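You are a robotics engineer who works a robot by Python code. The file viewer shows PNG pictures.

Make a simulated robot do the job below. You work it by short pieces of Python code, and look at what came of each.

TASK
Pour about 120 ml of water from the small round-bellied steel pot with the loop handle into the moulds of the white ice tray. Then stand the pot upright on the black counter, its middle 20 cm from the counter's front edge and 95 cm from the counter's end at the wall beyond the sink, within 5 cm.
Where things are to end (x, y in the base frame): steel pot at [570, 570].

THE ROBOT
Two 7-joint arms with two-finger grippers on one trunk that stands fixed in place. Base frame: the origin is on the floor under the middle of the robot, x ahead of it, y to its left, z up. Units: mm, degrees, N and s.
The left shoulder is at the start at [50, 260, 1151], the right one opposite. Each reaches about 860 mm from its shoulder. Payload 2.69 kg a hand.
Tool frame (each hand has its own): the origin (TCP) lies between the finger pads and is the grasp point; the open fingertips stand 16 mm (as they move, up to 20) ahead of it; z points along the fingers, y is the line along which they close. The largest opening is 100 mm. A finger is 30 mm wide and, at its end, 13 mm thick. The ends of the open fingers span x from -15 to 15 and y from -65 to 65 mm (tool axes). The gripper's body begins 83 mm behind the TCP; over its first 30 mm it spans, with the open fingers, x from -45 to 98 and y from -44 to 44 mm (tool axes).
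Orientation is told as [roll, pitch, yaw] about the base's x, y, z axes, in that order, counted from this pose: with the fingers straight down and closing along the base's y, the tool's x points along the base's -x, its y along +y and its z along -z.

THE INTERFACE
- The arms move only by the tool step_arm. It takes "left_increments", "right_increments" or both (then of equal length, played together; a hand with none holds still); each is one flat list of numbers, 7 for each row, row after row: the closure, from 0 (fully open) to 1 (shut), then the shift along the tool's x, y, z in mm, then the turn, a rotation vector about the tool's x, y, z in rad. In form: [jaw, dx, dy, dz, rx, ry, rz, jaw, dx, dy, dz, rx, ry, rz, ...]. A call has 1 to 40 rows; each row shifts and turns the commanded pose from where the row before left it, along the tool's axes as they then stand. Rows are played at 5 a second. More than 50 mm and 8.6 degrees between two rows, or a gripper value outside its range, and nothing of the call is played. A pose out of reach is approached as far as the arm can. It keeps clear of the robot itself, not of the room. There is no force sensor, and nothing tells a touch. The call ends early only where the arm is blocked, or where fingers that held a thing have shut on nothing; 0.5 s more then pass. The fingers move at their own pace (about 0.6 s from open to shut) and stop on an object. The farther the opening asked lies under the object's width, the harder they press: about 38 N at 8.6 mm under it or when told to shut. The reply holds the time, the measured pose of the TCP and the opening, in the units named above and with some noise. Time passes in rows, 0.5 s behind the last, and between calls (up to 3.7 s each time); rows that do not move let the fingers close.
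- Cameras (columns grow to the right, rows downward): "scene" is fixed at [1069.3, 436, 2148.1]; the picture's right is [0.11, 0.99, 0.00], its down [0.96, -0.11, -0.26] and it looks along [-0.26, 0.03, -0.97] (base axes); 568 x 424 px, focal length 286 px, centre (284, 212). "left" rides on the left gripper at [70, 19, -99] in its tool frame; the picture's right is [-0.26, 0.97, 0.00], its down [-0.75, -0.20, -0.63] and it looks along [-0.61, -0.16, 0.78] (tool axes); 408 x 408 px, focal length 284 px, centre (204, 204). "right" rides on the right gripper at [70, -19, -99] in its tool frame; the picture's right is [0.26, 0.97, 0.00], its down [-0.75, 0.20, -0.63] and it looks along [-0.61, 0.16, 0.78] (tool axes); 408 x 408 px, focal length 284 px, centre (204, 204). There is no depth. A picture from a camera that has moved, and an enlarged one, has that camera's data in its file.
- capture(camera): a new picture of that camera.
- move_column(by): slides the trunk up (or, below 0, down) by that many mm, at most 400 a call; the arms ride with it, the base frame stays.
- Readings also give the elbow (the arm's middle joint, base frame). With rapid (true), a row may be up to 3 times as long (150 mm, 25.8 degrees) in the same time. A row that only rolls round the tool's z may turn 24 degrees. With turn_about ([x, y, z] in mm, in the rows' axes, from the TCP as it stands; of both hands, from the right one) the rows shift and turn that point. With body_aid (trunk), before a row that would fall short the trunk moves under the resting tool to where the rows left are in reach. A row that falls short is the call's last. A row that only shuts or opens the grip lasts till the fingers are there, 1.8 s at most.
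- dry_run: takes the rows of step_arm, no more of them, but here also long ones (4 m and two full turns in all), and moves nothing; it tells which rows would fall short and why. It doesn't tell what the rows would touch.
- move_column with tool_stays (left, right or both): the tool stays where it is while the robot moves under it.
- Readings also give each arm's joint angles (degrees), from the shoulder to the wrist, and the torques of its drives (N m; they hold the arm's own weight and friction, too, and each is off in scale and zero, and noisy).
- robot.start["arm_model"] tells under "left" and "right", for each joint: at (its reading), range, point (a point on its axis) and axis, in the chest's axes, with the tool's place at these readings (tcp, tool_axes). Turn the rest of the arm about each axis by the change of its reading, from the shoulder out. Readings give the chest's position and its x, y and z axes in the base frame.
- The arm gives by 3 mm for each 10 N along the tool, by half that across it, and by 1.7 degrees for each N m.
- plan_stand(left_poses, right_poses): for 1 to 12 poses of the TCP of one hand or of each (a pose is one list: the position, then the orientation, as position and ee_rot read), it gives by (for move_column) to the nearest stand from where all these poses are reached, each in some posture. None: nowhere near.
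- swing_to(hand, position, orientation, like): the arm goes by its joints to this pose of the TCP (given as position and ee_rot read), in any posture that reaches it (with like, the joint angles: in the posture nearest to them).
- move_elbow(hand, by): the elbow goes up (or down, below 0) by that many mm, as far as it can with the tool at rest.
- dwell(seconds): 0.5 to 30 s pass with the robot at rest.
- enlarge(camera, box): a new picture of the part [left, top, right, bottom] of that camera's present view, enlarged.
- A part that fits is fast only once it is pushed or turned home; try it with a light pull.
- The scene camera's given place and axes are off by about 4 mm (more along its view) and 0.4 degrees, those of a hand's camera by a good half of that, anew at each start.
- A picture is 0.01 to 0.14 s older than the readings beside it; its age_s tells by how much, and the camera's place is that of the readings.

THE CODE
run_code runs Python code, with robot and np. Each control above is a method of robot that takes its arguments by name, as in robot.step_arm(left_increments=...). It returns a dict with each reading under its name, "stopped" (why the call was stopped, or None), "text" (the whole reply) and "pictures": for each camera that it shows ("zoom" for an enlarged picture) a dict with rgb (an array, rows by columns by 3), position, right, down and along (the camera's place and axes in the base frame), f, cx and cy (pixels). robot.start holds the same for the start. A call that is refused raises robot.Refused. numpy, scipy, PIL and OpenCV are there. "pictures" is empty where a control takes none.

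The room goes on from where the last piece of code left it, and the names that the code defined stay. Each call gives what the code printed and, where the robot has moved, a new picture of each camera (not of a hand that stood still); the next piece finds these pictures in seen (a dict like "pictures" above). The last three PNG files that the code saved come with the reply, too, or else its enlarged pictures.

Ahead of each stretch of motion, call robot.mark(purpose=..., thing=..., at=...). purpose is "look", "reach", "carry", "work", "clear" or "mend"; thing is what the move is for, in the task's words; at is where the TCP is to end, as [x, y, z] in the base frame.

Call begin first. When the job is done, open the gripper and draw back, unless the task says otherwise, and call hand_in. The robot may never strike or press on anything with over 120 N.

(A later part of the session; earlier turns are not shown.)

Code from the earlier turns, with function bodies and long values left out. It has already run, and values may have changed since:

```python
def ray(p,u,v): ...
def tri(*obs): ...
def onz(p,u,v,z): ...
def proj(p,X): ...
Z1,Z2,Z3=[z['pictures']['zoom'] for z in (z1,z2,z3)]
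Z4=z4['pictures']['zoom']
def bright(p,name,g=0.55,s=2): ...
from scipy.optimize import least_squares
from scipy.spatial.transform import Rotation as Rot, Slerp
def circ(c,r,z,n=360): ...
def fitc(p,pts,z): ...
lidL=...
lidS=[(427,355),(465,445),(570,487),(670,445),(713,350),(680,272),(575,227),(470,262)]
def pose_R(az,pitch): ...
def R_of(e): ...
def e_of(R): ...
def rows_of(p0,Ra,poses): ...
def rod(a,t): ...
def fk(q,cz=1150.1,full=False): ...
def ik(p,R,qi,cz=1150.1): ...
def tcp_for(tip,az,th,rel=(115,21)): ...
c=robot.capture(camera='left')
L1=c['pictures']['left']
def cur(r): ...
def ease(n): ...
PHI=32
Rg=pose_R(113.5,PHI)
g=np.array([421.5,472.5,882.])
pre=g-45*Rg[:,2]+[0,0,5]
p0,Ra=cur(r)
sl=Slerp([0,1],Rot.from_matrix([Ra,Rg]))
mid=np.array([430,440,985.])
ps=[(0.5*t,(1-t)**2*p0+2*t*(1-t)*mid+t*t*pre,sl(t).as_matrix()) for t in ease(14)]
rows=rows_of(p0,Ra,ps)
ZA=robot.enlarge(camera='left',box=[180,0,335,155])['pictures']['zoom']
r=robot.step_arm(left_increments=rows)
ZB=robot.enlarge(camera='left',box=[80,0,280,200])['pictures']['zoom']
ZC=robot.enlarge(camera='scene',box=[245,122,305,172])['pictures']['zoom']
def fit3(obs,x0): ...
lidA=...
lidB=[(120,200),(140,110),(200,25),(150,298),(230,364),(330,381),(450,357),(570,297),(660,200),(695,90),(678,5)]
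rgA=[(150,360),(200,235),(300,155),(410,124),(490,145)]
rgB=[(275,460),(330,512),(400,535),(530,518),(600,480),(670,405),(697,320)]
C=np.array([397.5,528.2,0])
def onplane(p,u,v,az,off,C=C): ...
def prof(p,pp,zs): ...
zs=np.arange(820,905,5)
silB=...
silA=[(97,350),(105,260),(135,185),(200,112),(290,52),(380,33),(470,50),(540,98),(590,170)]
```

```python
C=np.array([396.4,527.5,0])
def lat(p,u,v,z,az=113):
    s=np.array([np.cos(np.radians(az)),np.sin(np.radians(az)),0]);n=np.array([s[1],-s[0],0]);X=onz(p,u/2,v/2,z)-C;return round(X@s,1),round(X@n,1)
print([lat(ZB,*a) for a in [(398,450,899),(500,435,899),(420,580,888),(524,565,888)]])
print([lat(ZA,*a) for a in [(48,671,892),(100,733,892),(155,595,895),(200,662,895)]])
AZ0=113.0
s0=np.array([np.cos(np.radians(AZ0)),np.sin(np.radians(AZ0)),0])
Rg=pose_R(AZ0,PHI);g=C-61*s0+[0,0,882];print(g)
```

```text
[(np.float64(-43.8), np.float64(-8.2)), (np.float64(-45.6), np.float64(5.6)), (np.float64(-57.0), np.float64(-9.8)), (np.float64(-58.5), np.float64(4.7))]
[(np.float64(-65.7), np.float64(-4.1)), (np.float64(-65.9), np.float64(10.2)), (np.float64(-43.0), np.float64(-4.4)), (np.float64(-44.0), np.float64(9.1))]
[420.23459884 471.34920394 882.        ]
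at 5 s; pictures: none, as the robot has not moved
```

```python
g=g+np.array([-0.9,-0.4,0])
robot.mark(purpose='reach',thing='steel pot',at=g.round().tolist())
p0,Ra=cur(r);sl=Slerp([0,1],Rot.from_matrix([Ra,Rg]))
ps=[(0.5+0.22*t,p0+(g-p0)*t,sl(t).as_matrix()) for t in ease(5)]+[(0.82,g,Rg),(1,g,Rg)]
r=robot.step_arm(left_increments=rows_of(p0,Ra,ps));print(r['text']);r_g=r
ZD=robot.enlarge(camera='left',box=[60,0,320,260])['pictures']['zoom'];bright(ZD,'b.png',0.7)
ZE=robot.enlarge(camera='scene',box=[245,122,305,172])['pictures']['zoom'];bright(ZE,'c.png',0.7)
```

```text
clock: 7.1
left_position: [416.8, 472.1, 882.5]
left_ee_rot: [0.2, 58.3, -66.6]
left_gripper_width: 1.9
left_joint angles: [-59.8, 142.5, 28.4, 99.9, 90.0, -101.9, -19.6]
left_joint torques: [15.24, 2.24, 4.64, -1.95, -0.14, -0.36, -0.01]
left_elbow: [290.3, 454.8, 1198.2]
right_position: [442.8, 33.5, 1068.1]
right_ee_rot: [0.1, 0.0, 0.0]
right_gripper_width: 99.9
right_joint angles: [110.8, 4.7, -83.1, 79.0, -70.9, 101.9, -102.4]
right_joint torques: [21.9, 1.04, 6.56, -3.34, 0.18, 0.06, 0.13]
right_elbow: [357.0, -270.7, 1199.1]
left joints allow a turn about the tool's z of: [150.0, -190.0]
trunk travel left (down, up): [-139.0, 184.0]
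chest position: [-0.5, 0.1, 1081.1]
chest axes: [[1.0, 0.0, 0.0001], [0.0, 1.0, 0.0], [-0.0001, 0.0, 1.0]]
at 7 s; pictures: scene, left, b.png, c.png
```

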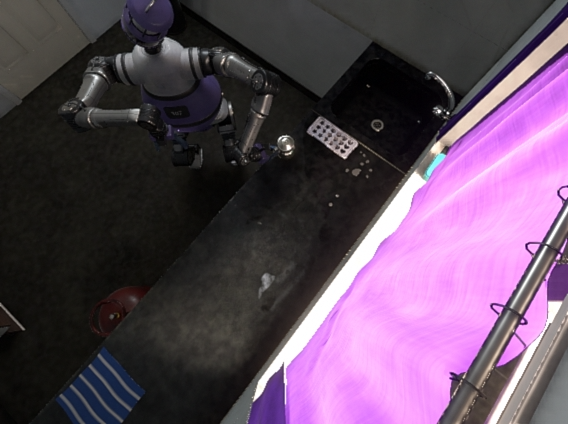

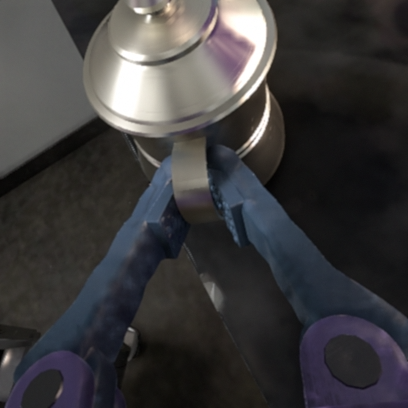

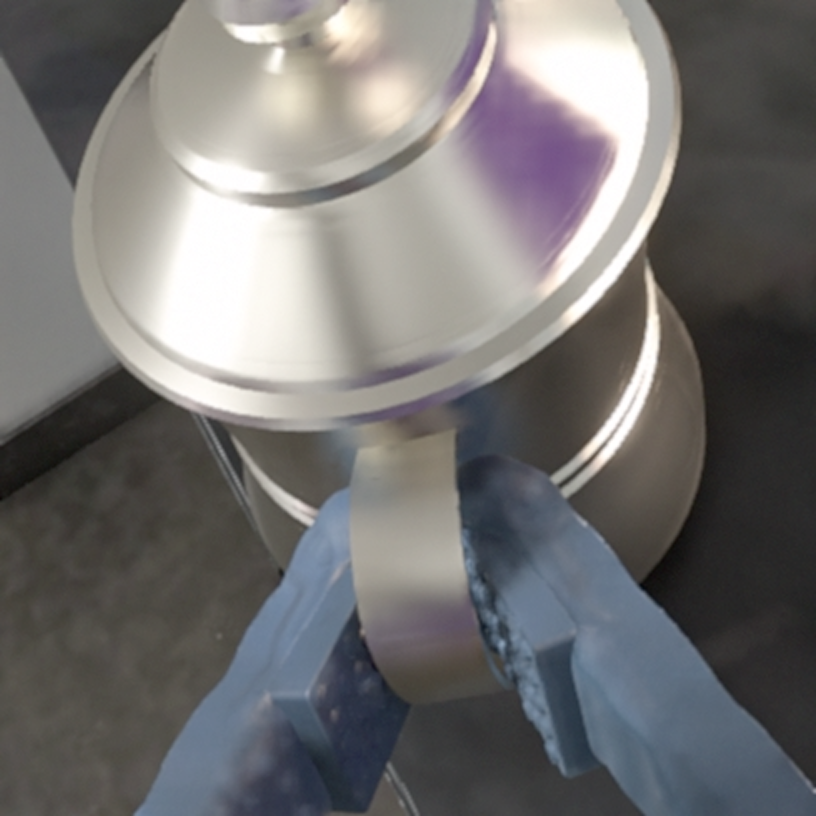

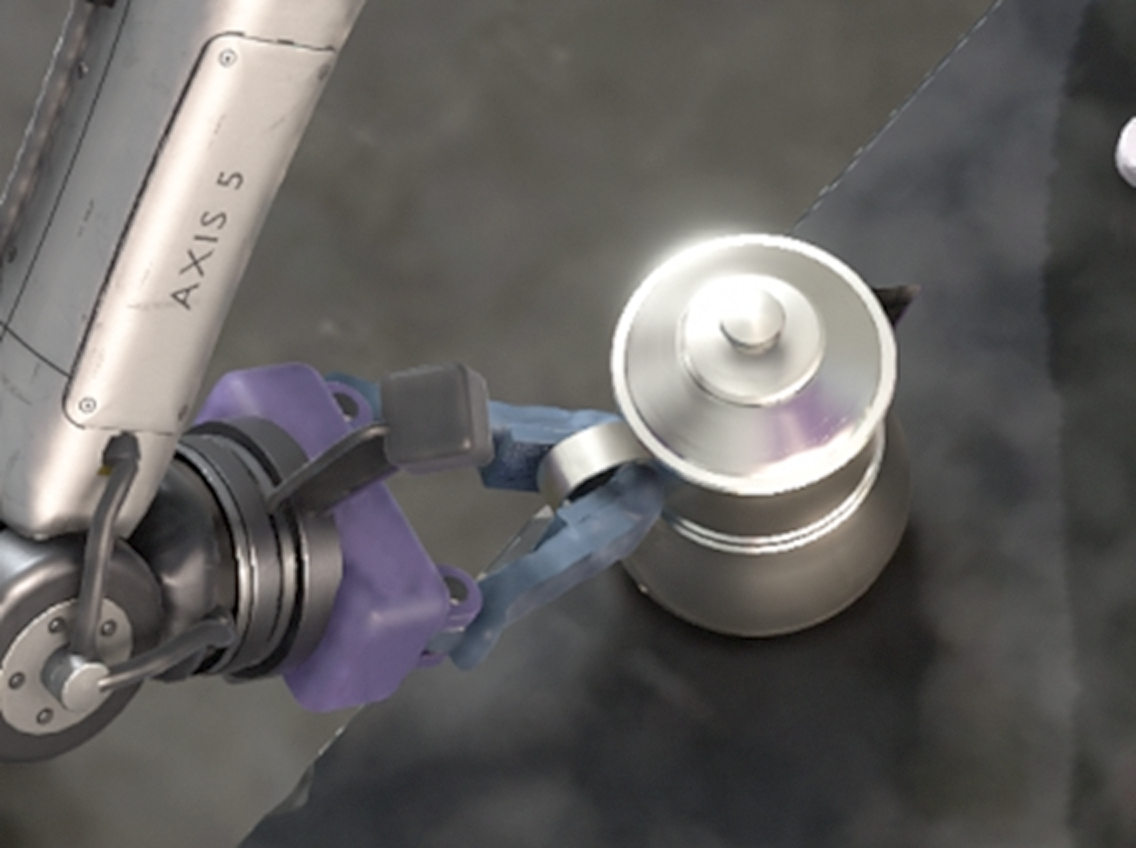

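```python
robot.mark(purpose='carry',thing='steel pot',at=[418,478,915])
p0,Ra=cur(r)
ps=[(1,p0+np.array([2,5,30])*t,Ra) for t in ease(4)]
r=robot.step_arm(left_increments=rows_of(p0,Ra,ps));print(r['text']);r_l=r
ZF=robot.enlarge(camera='left',box=[60,0,320,260])['pictures']['zoom'];bright(ZF,'b.png',0.7)
ZG=robot.enlarge(camera='scene',box=[245,118,305,168])['pictures']['zoom'];bright(ZG,'c.png',0.7)
```

```text
clock: 8.4
left_position: [421.8, 477.0, 911.8]
left_ee_rot: [0.1, 57.9, -66.6]
left_gripper_width: 0.1
left_joint angles: [-55.4, 141.5, 28.2, 100.2, 90.7, -104.0, -22.8]
left_joint torques: [16.35, 3.28, 4.23, -2.64, -0.7, -1.35, 0.03]
left_elbow: [278.1, 457.6, 1217.6]
right_position: [443.0, 33.7, 1068.1]
right_ee_rot: [0.1, 0.0, 0.0]
right_gripper_width: 99.9
right_joint angles: [110.8, 4.7, -83.1, 79.0, -70.9, 101.9, -102.4]
right_joint torques: [22.75, 2.14, 7.16, -2.55, 0.15, 0.02, 0.08]
right_elbow: [357.0, -270.7, 1199.1]
left joints allow a turn about the tool's z of: [150.0, -190.0]
trunk travel left (down, up): [-139.0, 184.0]
chest position: [-0.2, 0.3, 1081.0]
chest axes: [[1.0, 0.0, -0.0002], [0.0, 1.0, -0.0002], [0.0002, 0.0002, 1.0]]
at 8 s; pictures: scene, left, b.png, c.png
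```

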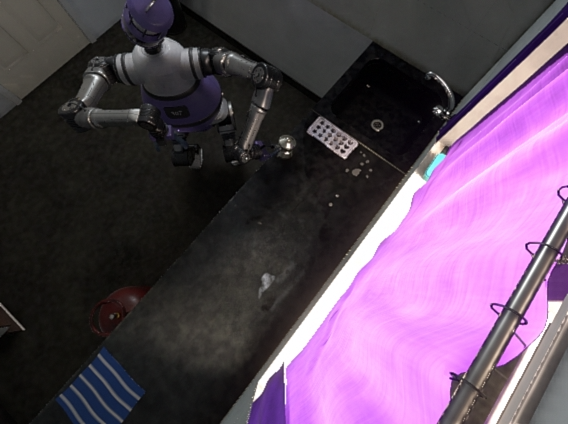

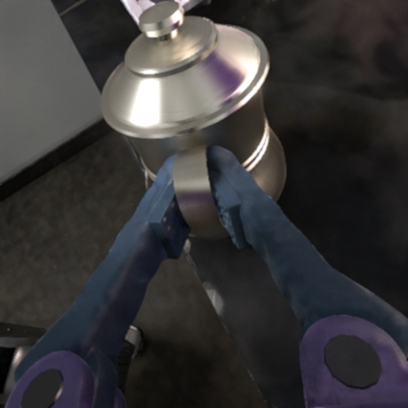

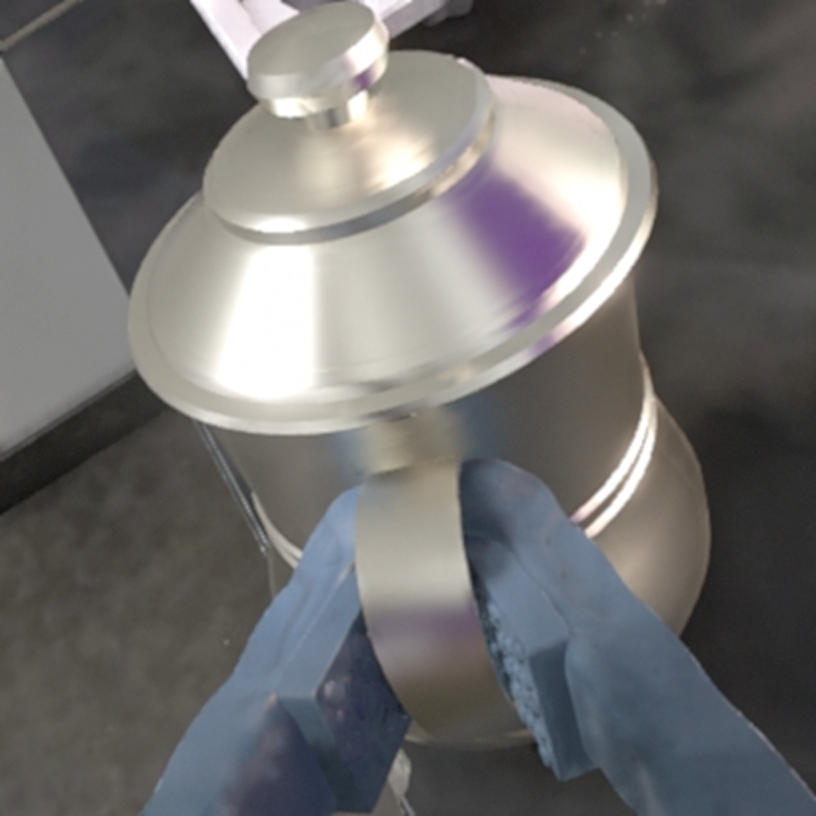

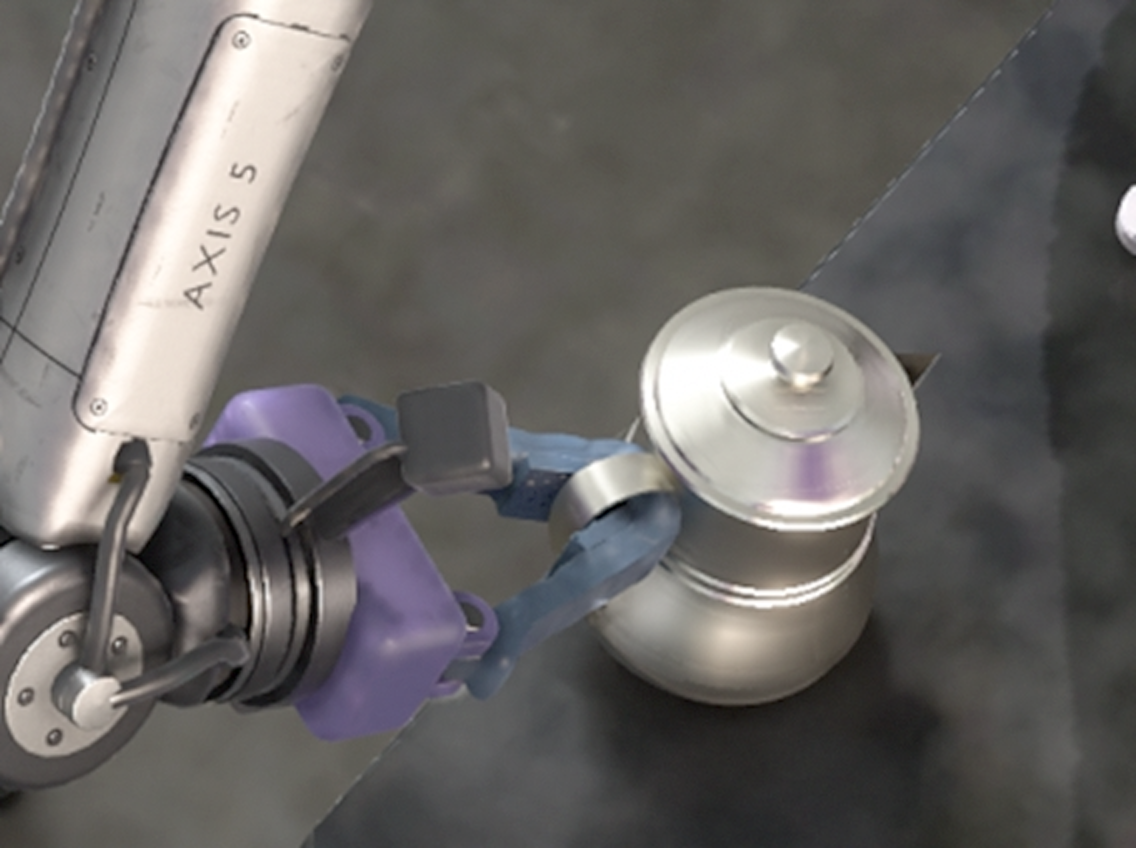

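```python
def circ_res(p,pp,c,n,rad):
    out=[]
    e1=np.cross(n,[1,0,0.1]);e1/=np.linalg.norm(e1);e2=np.cross(n,e1)
    t=np.linspace(0,2*np.pi,721);U=proj(p,c+rad*(np.outer(np.cos(t),e1)+np.outer(np.sin(t),e2)))
    sc=np.linalg.norm(c-p['position'])/p['f']
    for u,v in pp:
        q=np.array([u/2,v/2]);i=np.argmin(np.linalg.norm(U[:-1]-q,axis=1));d=U[i+1]-U[i];d/=np.linalg.norm(d);w=q-U[i]
        out.append(sc*(d[0]*w[1]-d[1]*w[0]))
    return np.array(out)
def pt_res(p,uv,X): return (proj(p,X)-np.array(uv)/2)*np.linalg.norm(X-p['position'])/p['f']
lidF=[(127,325),(145,255),(195,195),(150,390),(220,428),(300,437),(420,415),(530,362),(620,280),(659,195),(630,118),(560,83),(500,75)]
rgF=[(588,538),(630,490),(655,430),(300,572),(270,545)]
lidG=[(640,385),(665,322),(750,286),(850,315),(905,375),(920,435),(890,500),(810,531),(720,508),(660,450)]
def f(x):
    B=x[:3];Rp=Rot.from_rotvec(x[3:]).as_matrix()@pose_R(113,0);n=Rp[:,0];s=Rp[:,2]
    return np.r_[circ_res(ZF,lidF,B+88*n,n,40.8),circ_res(ZF,rgF,B+48*n,n,38),0.5*circ_res(ZG,lidG,B+88*n+[3,-1,0],n,40.8),0.5*pt_res(ZG,(942,353),B+85*n+55.7*s+[3,-1,0]),0.5*pt_res(ZG,(802,350),B+114*n+[3,-1,0]),0.3*pt_res(ZF,(315,40),B+116*n)]
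s=least_squares(f,[400,505,835,-0.3,-0.1,0]);x=s.x;Rp=Rot.from_rotvec(x[3:]).as_matrix()@pose_R(113,0)
print(x,s.fun.round(1),Rp,np.degrees(np.arccos(Rp[2,0])),'lowest',x[2]-40*np.sqrt(1-Rp[2,0]**2))
```

```text
[ 4.06358332e+02  5.07450188e+02  8.36960297e+02 -2.37004784e-01
 -1.01504892e-01 -2.87640574e-02] [-0.2  0.4  0.4  0.2  0.2  0.3  0.2 -0.2 -0.8 -0.6 -0.   0.3  0.6  0.7
  0.2 -0.1  0.5  0.7 -0.8 -1.  -0.8 -0.5 -0.2  0.4  0.9  0.7  0.2 -0.5
 -0.1  0.1 -0.4 -0.5 -0.3 -0.6] [[-0.0969806   0.93119763 -0.3513769 ]
 [ 0.23580691  0.36448682  0.90085763]
 [ 0.96694874  0.00450861 -0.25493099]] 14.771858342958458 lowest 826.7614628059791
at 8 s; pictures: none, as the robot has not moved
```

```python
xF=x.copy()
lidD=[(73,225),(95,130),(160,35),(100,330),(180,408),(300,431),(420,412),(540,352),(640,245),(681,120),(668,35)]
rgD=[(570,495),(625,435),(660,340),(305,524),(260,485)]
def f(x):
    B=x[:3];Rp=Rot.from_rotvec([x[3],x[4],0]).as_matrix()@pose_R(113,0);n=Rp[:,0];s=Rp[:,2]
    return np.r_[circ_res(ZD,lidD,B+88*n,n,40.8),circ_res(ZD,rgD,B+48*n,n,38),0.5*pt_res(ZE,(921,286),B+85*n+55.7*s+[3,-1,0]),0.5*pt_res(ZE,(752,317),B+114*n+[3,-1,0])]
s=least_squares(f,[400,520,820,0,0]);print(s.x.round(3),s.fun.round(1))
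# interior model
zz=np.array([1,5,10,15,20,25,30,35,40,45,50,55,60,70,80,86]);rr=np.array([40,43.5,45.5,46,45.7,44.4,42.8,40.8,39.2,38,36.7,35.7,35.4,35.5,36.5,37.5])-1.2
gs,gy,gz=np.meshgrid(np.arange(-46,46,1.)+.5,np.arange(-46,46,1.)+.5,np.arange(2,86,1.)+.5,indexing='ij')
m=np.hypot(gs,gy)<np.interp(gz,zz,rr);VS,VZ=gs[m],gz[m]
def vol(th,lip=(55.7,85)):
    t=np.radians(th);return ((VZ*np.cos(t)-VS*np.sin(t))<(lip[1]*np.cos(t)-lip[0]*np.sin(t))).sum()/1000
for th in range(0,81,5):print(th,vol(th),vol(th,(37,85)))
```

```text
[3.98897e+02 5.21580e+02 8.21536e+02 4.00000e-03 0.00000e+00] [-0.4  0.3  0.8 -0.8  0.2 -0.1 -0.   0.1 -0.3 -0.6 -0.3  0.6  0.2  0.
  0.1 -0.2  0.3 -0.9  0.1 -0.1]
0 390.992 390.992
5 371.552 378.01
10 352.598 365.362
15 333.436 352.468
20 313.552 339.258
25 291.494 325.17
30 265.296 309.156
35 231.872 289.96
40 191.008 264.884
45 148.712 231.884
50 109.69 196.82
55 77.802 161.454
60 51.94 129.286
65 31.596 100.384
70 16.24 74.848
75 5.62 52.49
80 0.272 33.254
at 8 s; pictures: none, as the robot has not moved
```

```python
p0,Ra=cur(r)
RpF=Rot.from_rotvec(xF[3:]).as_matrix()@pose_R(113,0)
Rtp=Ra.T@RpF; Btp=Ra.T@(xF[:3]-[0,0,1.5]-p0)   # pot in tool frame; pot axes: x up, z spout
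TIP=np.array([85,0,55.7])
print(Rtp.round(3),Btp,'tip in tool',Btp+Rtp@TIP)
def hand_for(tip,az,th):
    Rp=pose_R(az,th);R=Rp@Rtp.T;return np.array(tip,float)-R@(Btp+Rtp@TIP),R
def pot_now(r):
    p,R=cur(r);Rp=R@Rtp;B=p+R@Btp
    return dict(B=B.round(1),tip=(B+Rp@TIP).round(1),tilt=round(np.degrees(np.arctan2(-Rp[2,2],Rp[2,0])),2),roll=round(np.degrees(np.arcsin(Rp[2,1])),2),az=round(np.degrees(np.arctan2(Rp[1,1],Rp[0,1]))+90,1))
def drop(th):
    t=np.radians(th);return np.max((85-zz+1)*np.cos(t)-(55.7-rr-1.2)*np.sin(t))
pn=pot_now(r);print(pn,[(t,round(drop(t))) for t in range(10,70,10)])
A=pn['tip'];D=np.array([418,815,955.]);B1=A+[3,15,75];B2=np.array([400,680,965.])
ps=[]
t_=np.arange(1,19)/18
for t in 3*t_**2-2*t_**3:
    tip=(1-t)**3*A+3*t*(1-t)**2*B1+3*t*t*(1-t)*B2+t**3*D
    th=pn['tilt']-6*np.sin(np.pi*t);az=pn['az']+(78-pn['az'])*t
    ps.append((1,*hand_for(tip,az,th)))
rows=rows_of(p0,Ra,ps);d=robot.dry_run(left_increments=rows)['text'];print(d)
if d.startswith('every'):
    robot.mark(purpose='carry',thing='steel pot',at=ps[-1][1].round().tolist())
    r=robot.step_arm(left_increments=rows);print(r['text']);print(pot_now(r))
    ZH=robot.enlarge(camera='left',box=[60,0,320,260])['pictures']['zoom'];bright(ZH,'b.png',0.7)
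    ZI=robot.enlarge(camera='scene',box=[296,105,366,165])['pictures']['zoom'];bright(ZI,'c.png',0.7)
    LH=robot.capture(camera='left')['pictures']['left'];bright(LH,'a.png',0.8)
```

```text
[[ 0.955 -0.015  0.298]
 [ 0.005  0.999  0.034]
 [-0.298 -0.031  0.954]] [-46.55980832  -2.19961853  69.43165856] tip in tool [51.15354012  0.11269873 97.25691195]
{'B': array([406.4, 507.5, 835.5]), 'tip': array([378.5, 577.7, 903.5]), 'tilt': np.float64(14.77), 'roll': np.float64(0.26), 'az': np.float64(111.4)} [(10, 81), (20, 75), (30, 66), (40, 55), (50, 43), (60, 30)]
every row is in reach
clock: 12.4
left_position: [397.2, 705.9, 966.8]
left_ee_rot: [-0.5, 58.3, -100.4]
left_gripper_width: 0.1
left_joint angles: [-6.6, 117.6, -17.8, 106.8, 49.8, -73.4, -65.2]
left_joint torques: [9.39, 14.42, 6.65, -3.62, -1.37, -0.49, 0.05]
left_elbow: [86.2, 554.3, 1224.7]
right_position: [443.0, 33.7, 1068.0]
right_ee_rot: [0.1, 0.0, 0.0]
right_gripper_width: 99.9
right_joint angles: [110.8, 4.8, -83.1, 79.1, -70.9, 101.8, -102.4]
right_joint torques: [22.78, 1.64, 6.67, -3.12, 0.11, 0.04, 0.12]
right_elbow: [359.6, -266.9, 1198.7]
left joints allow a turn about the tool's z of: [120.0, -250.0]
trunk travel left (down, up): [-139.0, 184.0]
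chest position: [-0.3, 0.3, 1081.6]
chest axes: [[1.0, 0.0, -0.0001], [0.0, 1.0, -0.0003], [0.0001, 0.0003, 1.0]]
{'B': array([400.7, 740.4, 890.7]), 'tip': array([416.3, 813.9, 959.2]), 'tilt': np.float64(14.38), 'roll': np.float64(-0.07), 'az': np.float64(78.1)}
at 12 s; pictures: scene, left, b.png, c.png, a.png
```

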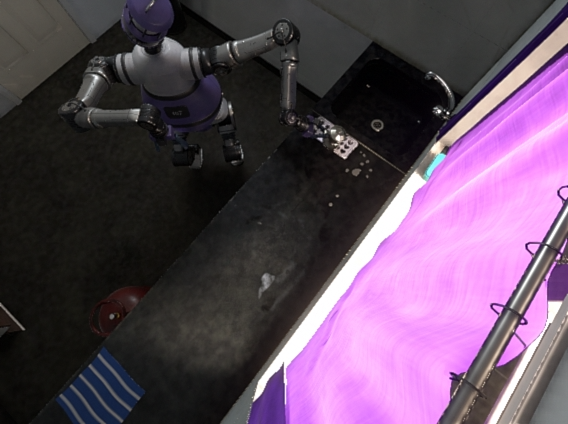

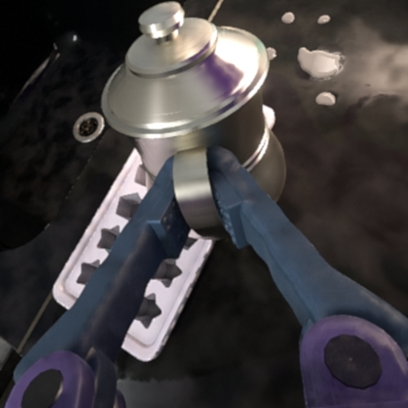

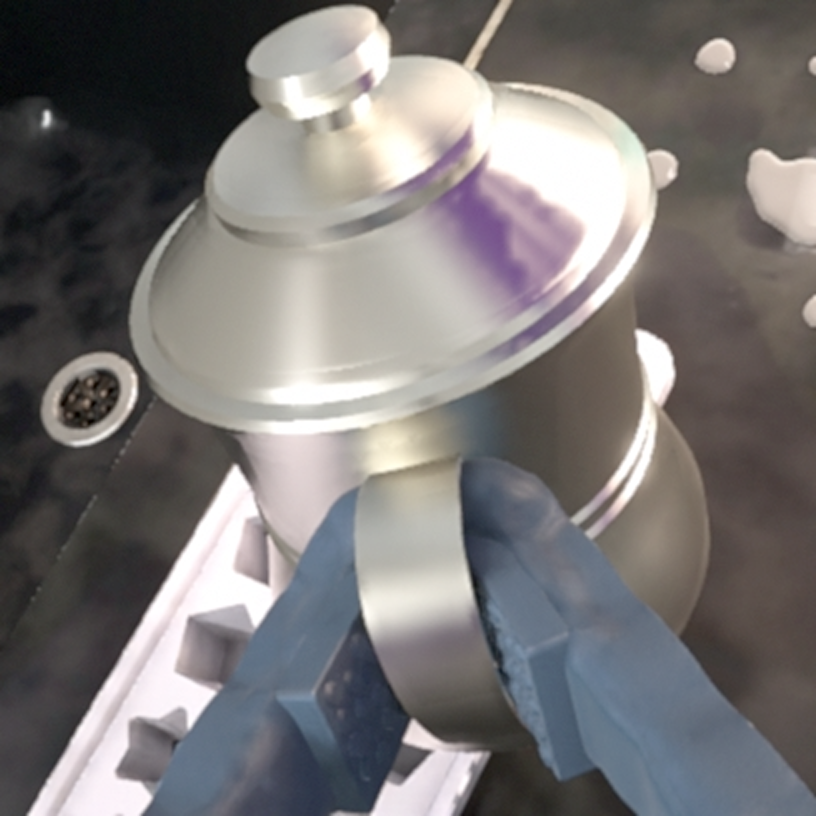

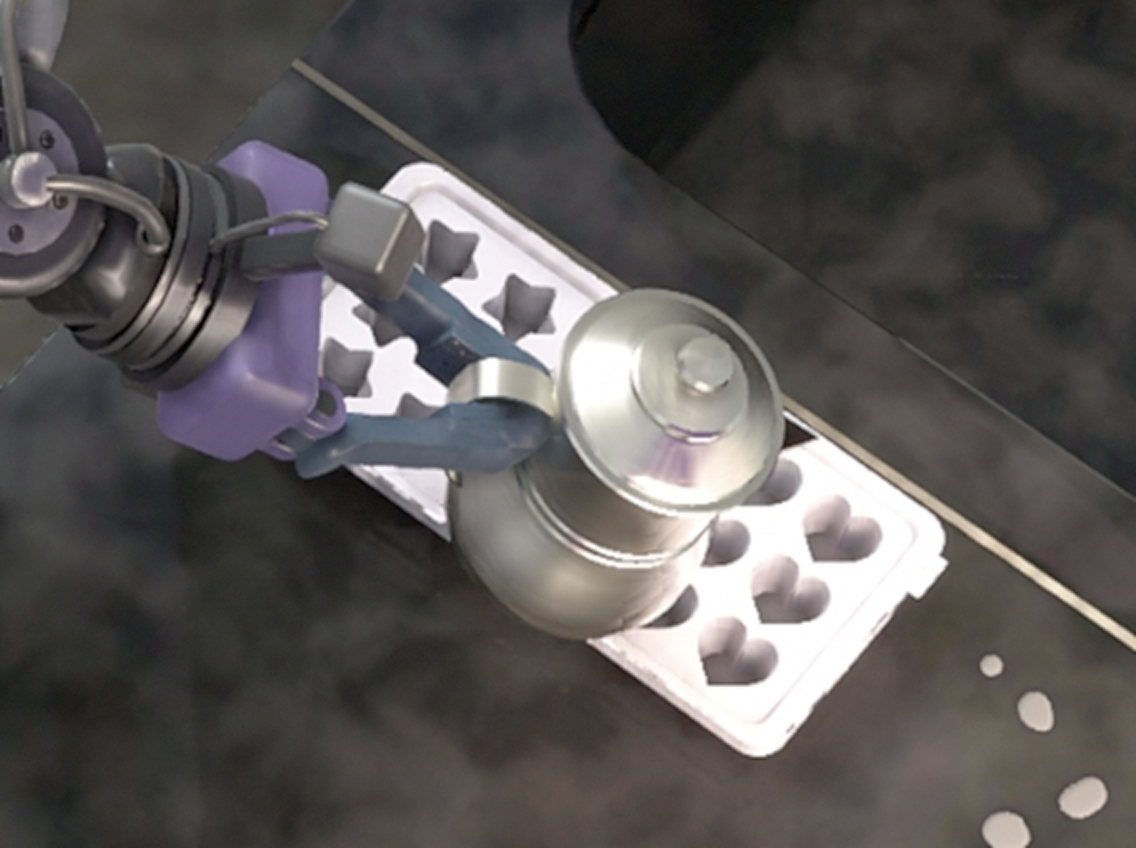

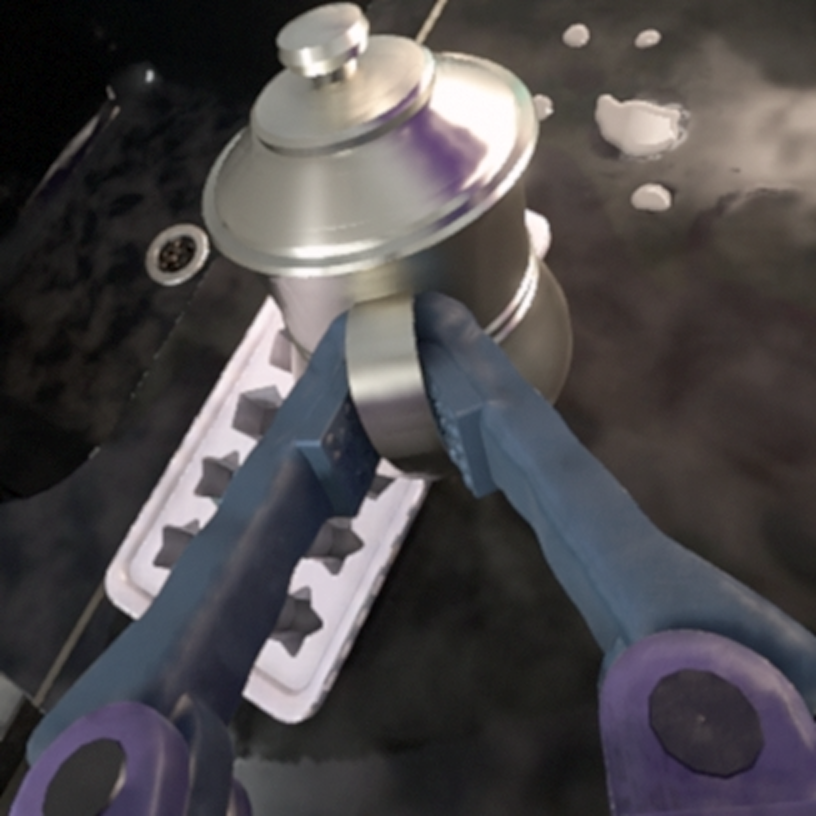

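```python
r_h=r
ZJ=robot.enlarge(camera='left',box=[40,180,230,370])['pictures']['zoom'];bright(ZJ,'b.png',0.9)
ZK=robot.enlarge(camera='scene',box=[335,140,385,185])['pictures']['zoom'];bright(ZK,'c.png',0.7)
print(proj(ZI,pot_now(r)['tip'])*2, onz(ZI,821/2,439/2,959))
```

```text
[825.11928956 416.56693973] [424.1 811.2 959. ]
at 12 s; pictures: b.png, c.png
```

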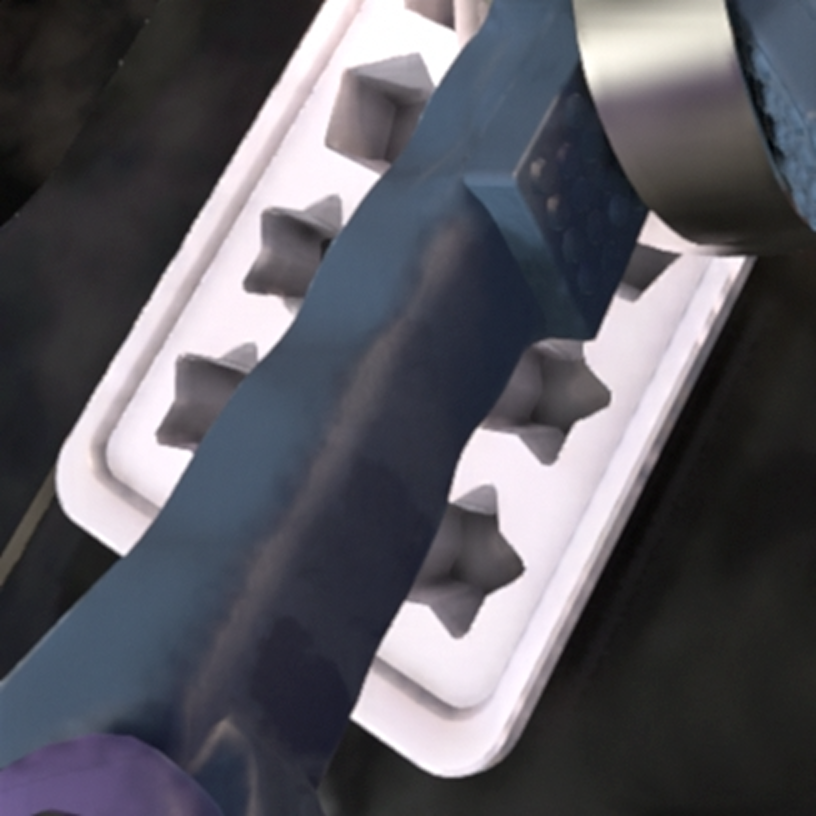

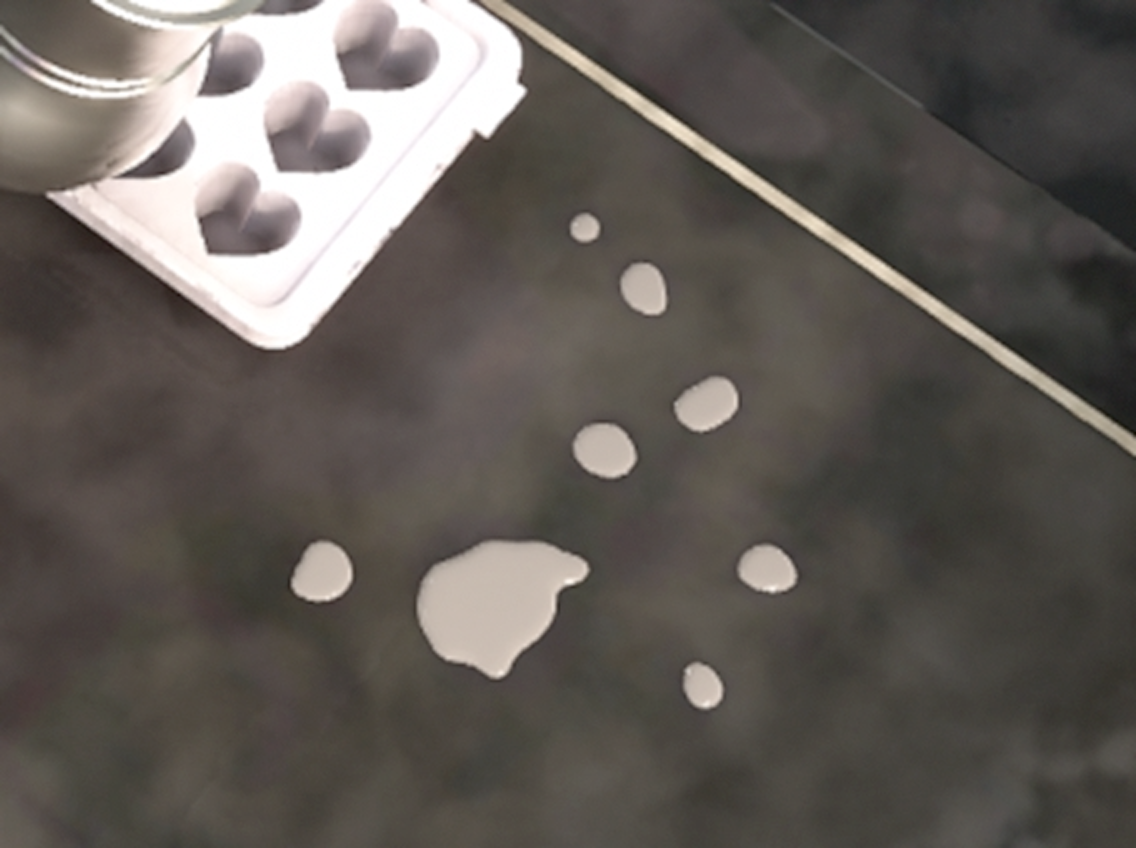

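```python
prs=[((524,568),(331,405)),((458,638),(299,372)),((492,485),(372,391)),((611,397),(407,461)),((550,464),(377,428)),((157,440),(439,221)),((178,354),(479,236)),((253,343),(478,273)),((326,145),(592,329)),((344,70),(635,344)),((421,53),(634,386))]
for a,b in prs: print(tri((ZJ,a[0]/2,a[1]/2),(Z4,b[0]/2,b[1]/2)))
for a,b in [((651,198),(323,572)),((576,36),(707,404)),((648,38),(767,568))]:
    print('drop',tri((LH,a[0]/2,a[1]/2),(ZK,b[0]/2,b[1]/2)),onz(LH,a[0]/2,a[1]/2,821),onz(ZK,b[0]/2,b[1]/2,821))
for z in (835,840,845,850,855):
    A_=np.array([onz(ZJ,a[0]/2,a[1]/2,z) for a,b in prs]);B_=np.array([onz(Z4,b[0]/2,b[1]/2,z) for a,b in prs])
    print(z,(B_-A_).mean(0).round(1),'scale',np.sqrt(((A_-A_.mean(0))**2).sum()/((B_-B_.mean(0))**2).sum()).round(4))
# mould areas
from scipy import ndimage as ni
gimg=Z4['rgb'].astype(float).mean(2)
tray=ni.binary_fill_holes(gimg>185);lab,n=ni.label(tray);tray=lab==lab[230,290]
loc=ni.grey_closing(gimg,size=(45,45))
lab,n=ni.label(ni.binary_erosion(tray,iterations=12)&(gimg<0.9*loc))
M=[]
for i in range(1,n+1):
    v,u=np.nonzero(lab==i)
    if len(u)>300:
        c=onz(Z4,u.mean()+.5,v.mean()+.5,845);a=np.linalg.norm(np.cross(onz(Z4,u.mean()+20.5,v.mean()+.5,845)-c,onz(Z4,u.mean()+.5,v.mean()+20.5,845)-c))/400
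        M.append((u.mean(),v.mean(),*c[:2],a*len(u)))
M=np.array(M);print(M.round(),M[:,4].sum())
```

```text
(array([307.2, 679.4, 808.3]), [np.float64(1.8), np.float64(1.8)])
(array([286.5, 670.7, 800.4]), [np.float64(2.6), np.float64(2.6)])
(array([302.3, 697.5, 805. ]), [np.float64(0.0), np.float64(0.0)])
(array([336.7, 705.1, 812.9]), [np.float64(0.5), np.float64(0.5)])
(array([315.3, 698. , 800.8]), [np.float64(0.1), np.float64(0.1)])
(array([299.2, 706.4, 914.2]), [np.float64(3.5), np.float64(3.5)])
(array([280.5, 730. , 874.6]), [np.float64(4.1), np.float64(4.1)])
(array([272.9, 737.8, 836.6]), [np.float64(3.5), np.float64(3.5)])
(array([295.6, 778.5, 829.1]), [np.float64(4.0), np.float64(4.0)])
(array([306.6, 791.7, 834.9]), [np.float64(4.2), np.float64(4.2)])
(array([324.1, 788.9, 833.9]), [np.float64(3.4), np.float64(3.4)])
drop (array([532. , 818. , 813.2]), [np.float64(3.2), np.float64(3.2)]) [527.9 816.7 821. ] [536.7 812.7 821. ]
drop (array([519.9, 904.7, 855.9]), [np.float64(6.2), np.float64(6.2)]) [539.6 934.8 821. ] [500.4 923.  821. ]
drop (array([561.3, 914.1, 833.5]), [np.float64(12.0), np.float64(12.0)]) [571.2 911.8 821. ] [548.7 929.9 821. ]
835 [ 8.1 -2.4  0. ] scale 1.0371
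840 [ 8.8 -2.1  0. ] scale 1.0197
845 [ 9.4 -1.7  0. ] scale 1.0018
850 [10.1 -1.4  0. ] scale 0.9844
855 [10.7 -1.   0. ] scale 0.9667
[[173. 138. 278. 687. 841.]
 [222. 127. 273. 724. 526.]
 [261. 154. 298. 749. 526.]
 [196. 156. 295. 702. 519.]
 [300. 182. 324. 773. 609.]
 [235. 184. 320. 726. 517.]
 [169. 186. 317. 679. 529.]
 [339. 210. 349. 797. 607.]
 [273. 212. 346. 750. 607.]
 [208. 214. 342. 704. 535.]
 [379. 237. 374. 823. 622.]
 [313. 240. 371. 775. 605.]
 [247. 242. 368. 728. 626.]
 [419. 266. 400. 847. 593.]
 [353. 268. 396. 800. 618.]
 [286. 270. 393. 753. 611.]
 [393. 296. 421. 825. 612.]
 [327. 298. 418. 778. 615.]
 [367. 327. 443. 802. 606.]] 11324.253650000004
at 12 s; pictures: none, as the robot has not moved
```

```python
OFF=np.array([8.5,-2.2,0]);AZ=78.
sv=np.array([np.cos(np.radians(AZ)),np.sin(np.radians(AZ))])
def mould(i,j=0): return np.array([286.5,703.6])+i*np.array([25.2,24.6])+j*np.array([22,-22.7])
cmd=ps[-1][1:];st=dict(xy=D[:2].copy(),z=955.,th=pn['tilt'])
shots=[]
def look(tag=''):
    a=robot.enlarge(camera='scene',box=[296,105,366,165])['pictures']['zoom'];bright(a,'c.png',1.0)
    b=robot.enlarge(camera='left',box=[60,0,320,260])['pictures']['zoom'];bright(b,'b.png',0.8)
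    shots.append((tag,r,a,b));return a,b
def go(way,purpose='work'):
    global cmd,r
    ps=[(1,*hand_for([*xy,z],AZ,th)) for xy,z,th in way]
    rows=rows_of(*cmd,ps);d=robot.dry_run(left_increments=rows)['text']
    if not d.startswith('every'): print(d);return
    robot.mark(purpose=purpose,thing='water from the steel pot into the ice tray',at=ps[-1][1].round().tolist())
    r=robot.step_arm(left_increments=rows);cmd=ps[-1][1:];st.update(xy=np.array(way[-1][0]),z=way[-1][1],th=way[-1][2])
    print(r['stopped'],r['clock'],r['left_gripper_width'],r['left_joint angles'],r['left_joint torques'],pot_now(r))
def seg(xy,th,n,z=None):
    z=862+drop(th) if z is None else z
    return [(st['xy']+(np.array(xy)-st['xy'])*t,st['z']+(z-st['z'])*t,st['th']+(th-st['th'])*t) for t in ease(n)]
go(seg(mould(4)-5*sv+[1.5,1],29,8));look();
```

```text
None 14.3 0.1 [6.3, 120.0, -26.3, 107.5, 67.0, -68.1, -77.6] [7.34, 14.13, 7.02, -4.02, -1.17, -0.16, 0.03] {'B': array([369.2, 709.9, 884. ]), 'tip': array([388.5, 797.1, 932.4]), 'tilt': np.float64(28.28), 'roll': np.float64(-0.13), 'az': np.float64(77.6)}
at 14 s; pictures: scene, left, c.png, b.png
```

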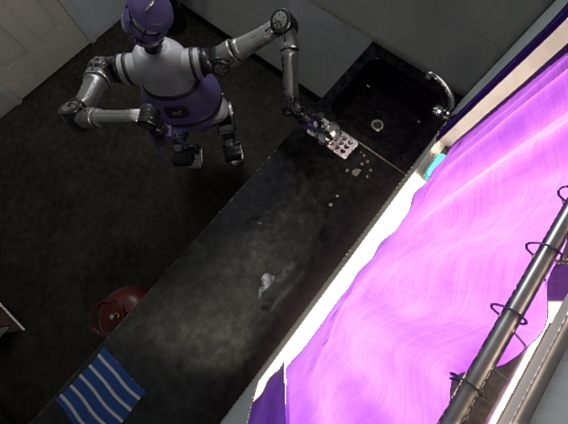

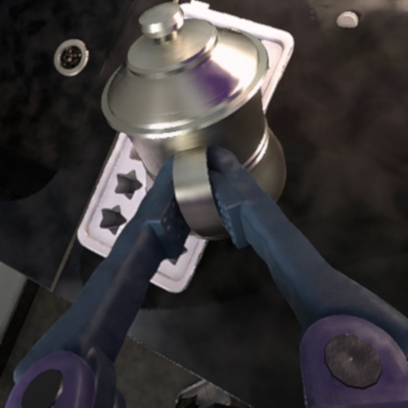

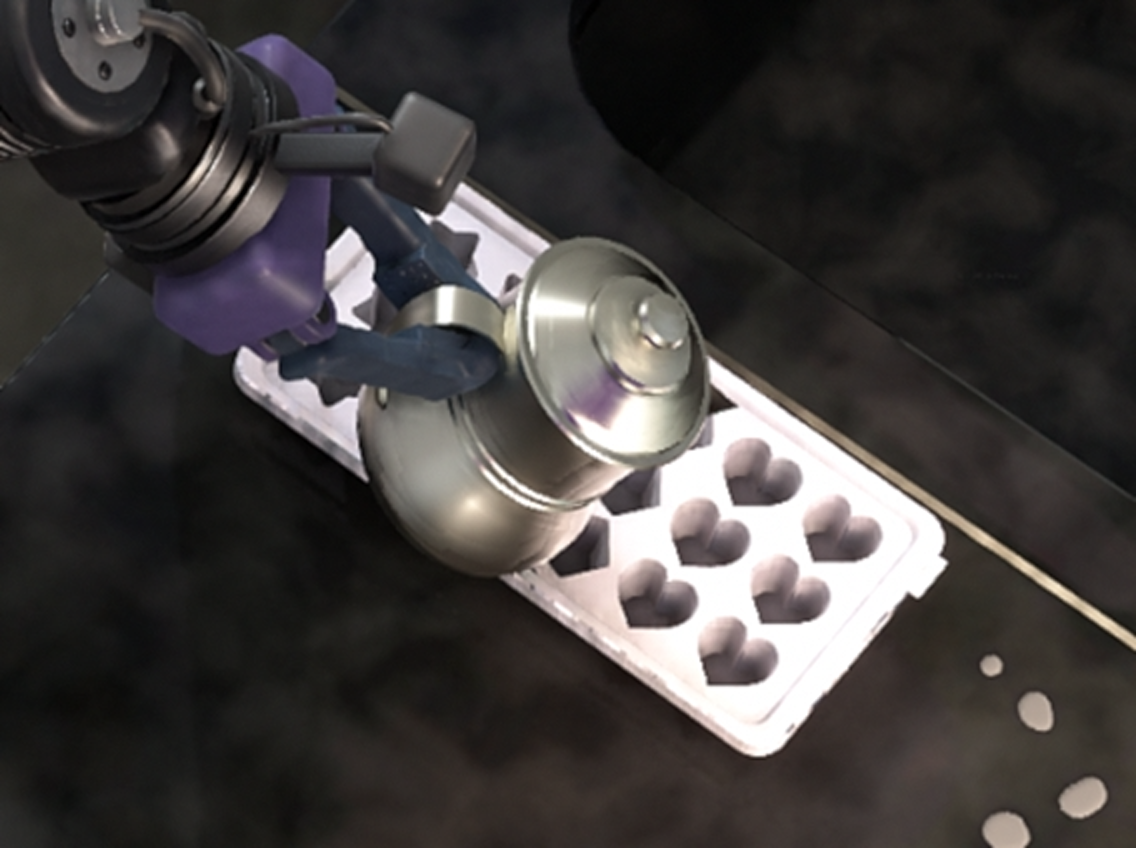

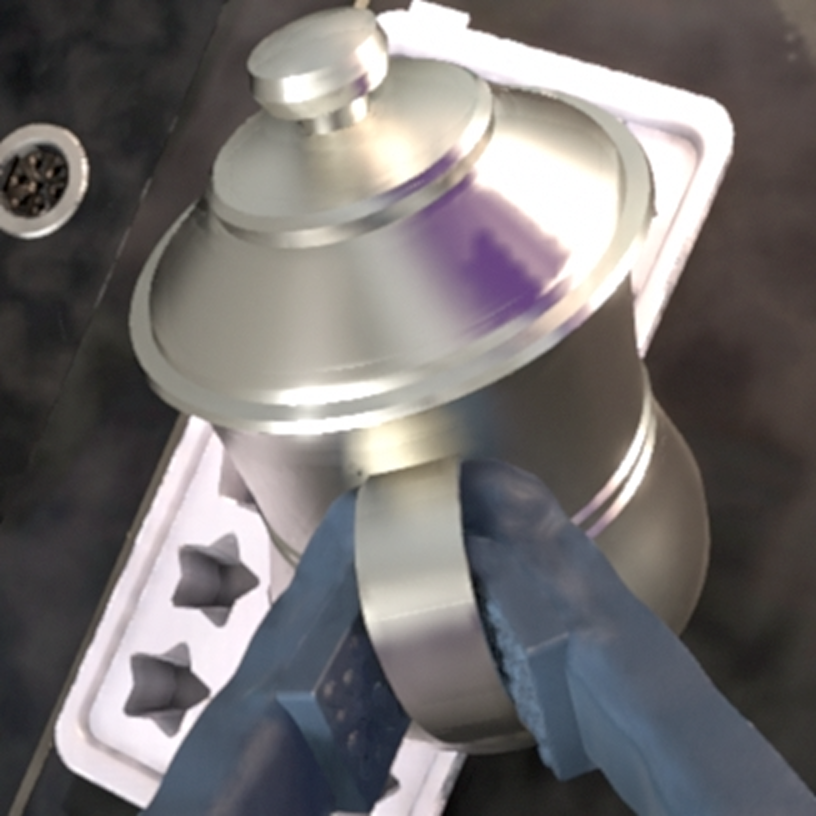

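```python
go(seg(st['xy'],32,3));look();
```

```text
None 15.4 0.1 [7.7, 119.7, -26.4, 105.2, 71.5, -67.5, -82.1] [8.13, 14.48, 6.79, -4.0, -1.17, 0.08, 0.02] {'B': array([368.7, 707.4, 885.7]), 'tip': array([388.2, 797.4, 928.6]), 'tilt': np.float64(31.78), 'roll': np.float64(0.16), 'az': np.float64(77.7)}
at 15 s; pictures: scene, left, c.png, b.png
```

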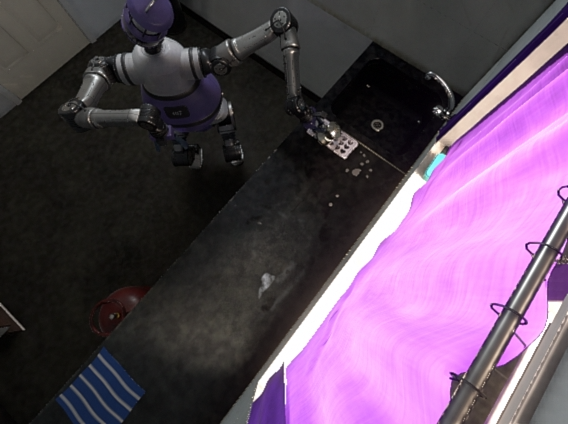

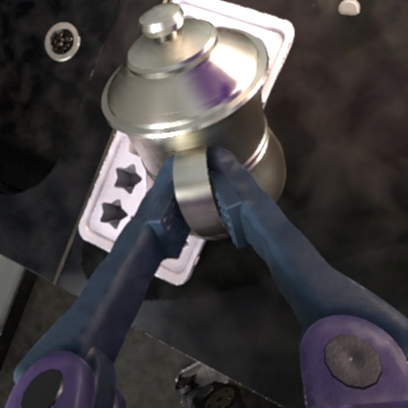

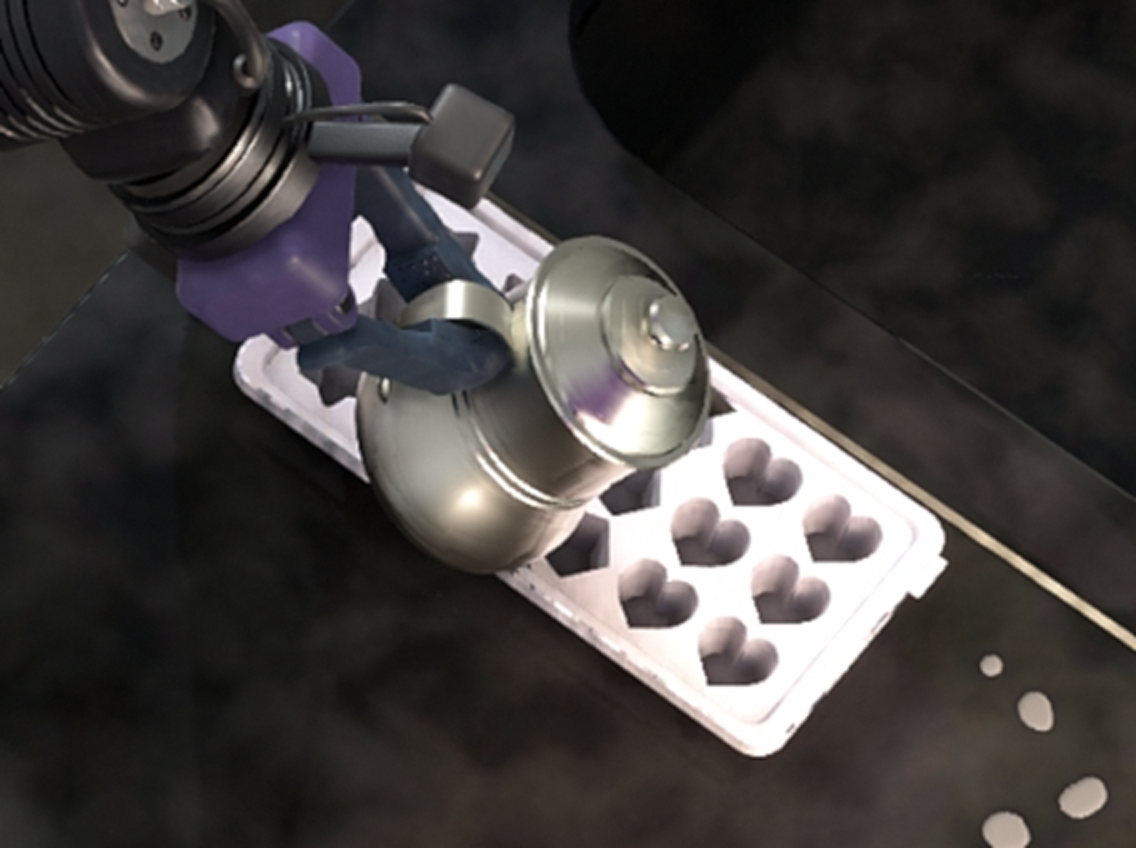

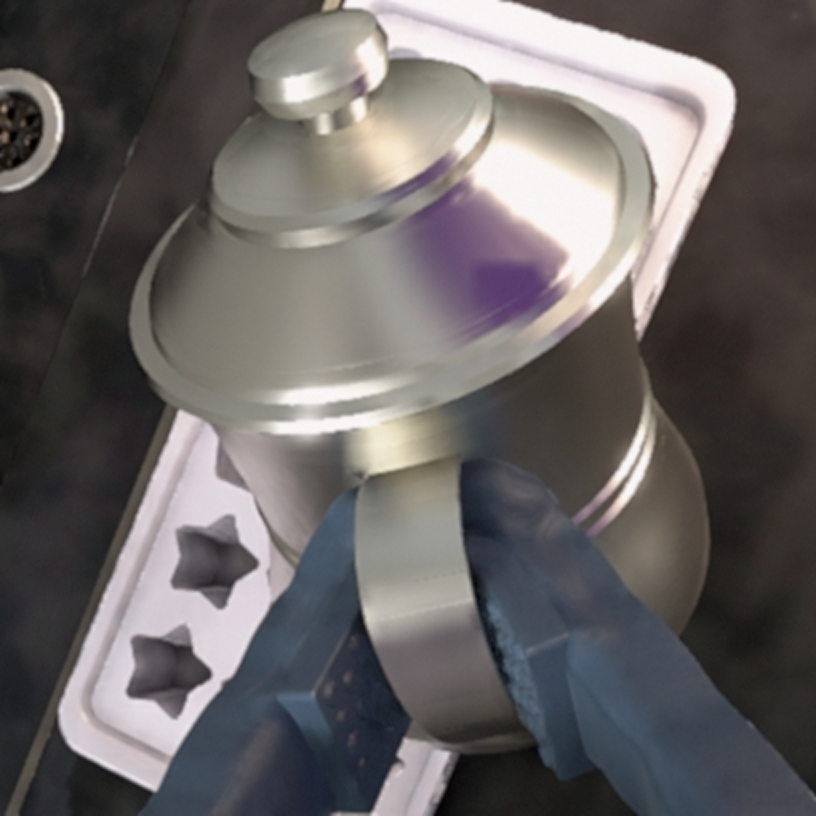

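```python
def chg(a,b):
    A=ni.gaussian_filter(a['rgb'].astype(float),(1.5,1.5,0))[226:290,334:390];B=ni.gaussian_filter(b['rgb'].astype(float),(1.5,1.5,0))[226:290,334:390]
    B=B*np.median(A/B,axis=(0,1));d=np.abs(A-B).max(2);return round(d.max(),1),int((d>10).sum())
print(chg(shots[0][2],shots[1][2]))
while st['th']<43:
    go(seg(st['xy'],st['th']+2,2));look();c=chg(shots[-2][2],shots[-1][2]);print(c)
    if c[1]>12 or r['stopped']:break
```

```text
(np.float64(36.1), 45)
None 16.2 0.1 [7.7, 119.3, -25.7, 103.7, 73.9, -67.9, -84.8] [7.48, 13.81, 7.2, -4.27, -1.11, 0.11, -0.06] {'B': array([367.4, 706.4, 885.3]), 'tip': array([387.7, 797.6, 925.3]), 'tilt': np.float64(33.59), 'roll': np.float64(-0.19), 'az': np.float64(77.6)}
(np.float64(42.9), 79)
at 16 s; pictures: scene, c.png, b.png
```

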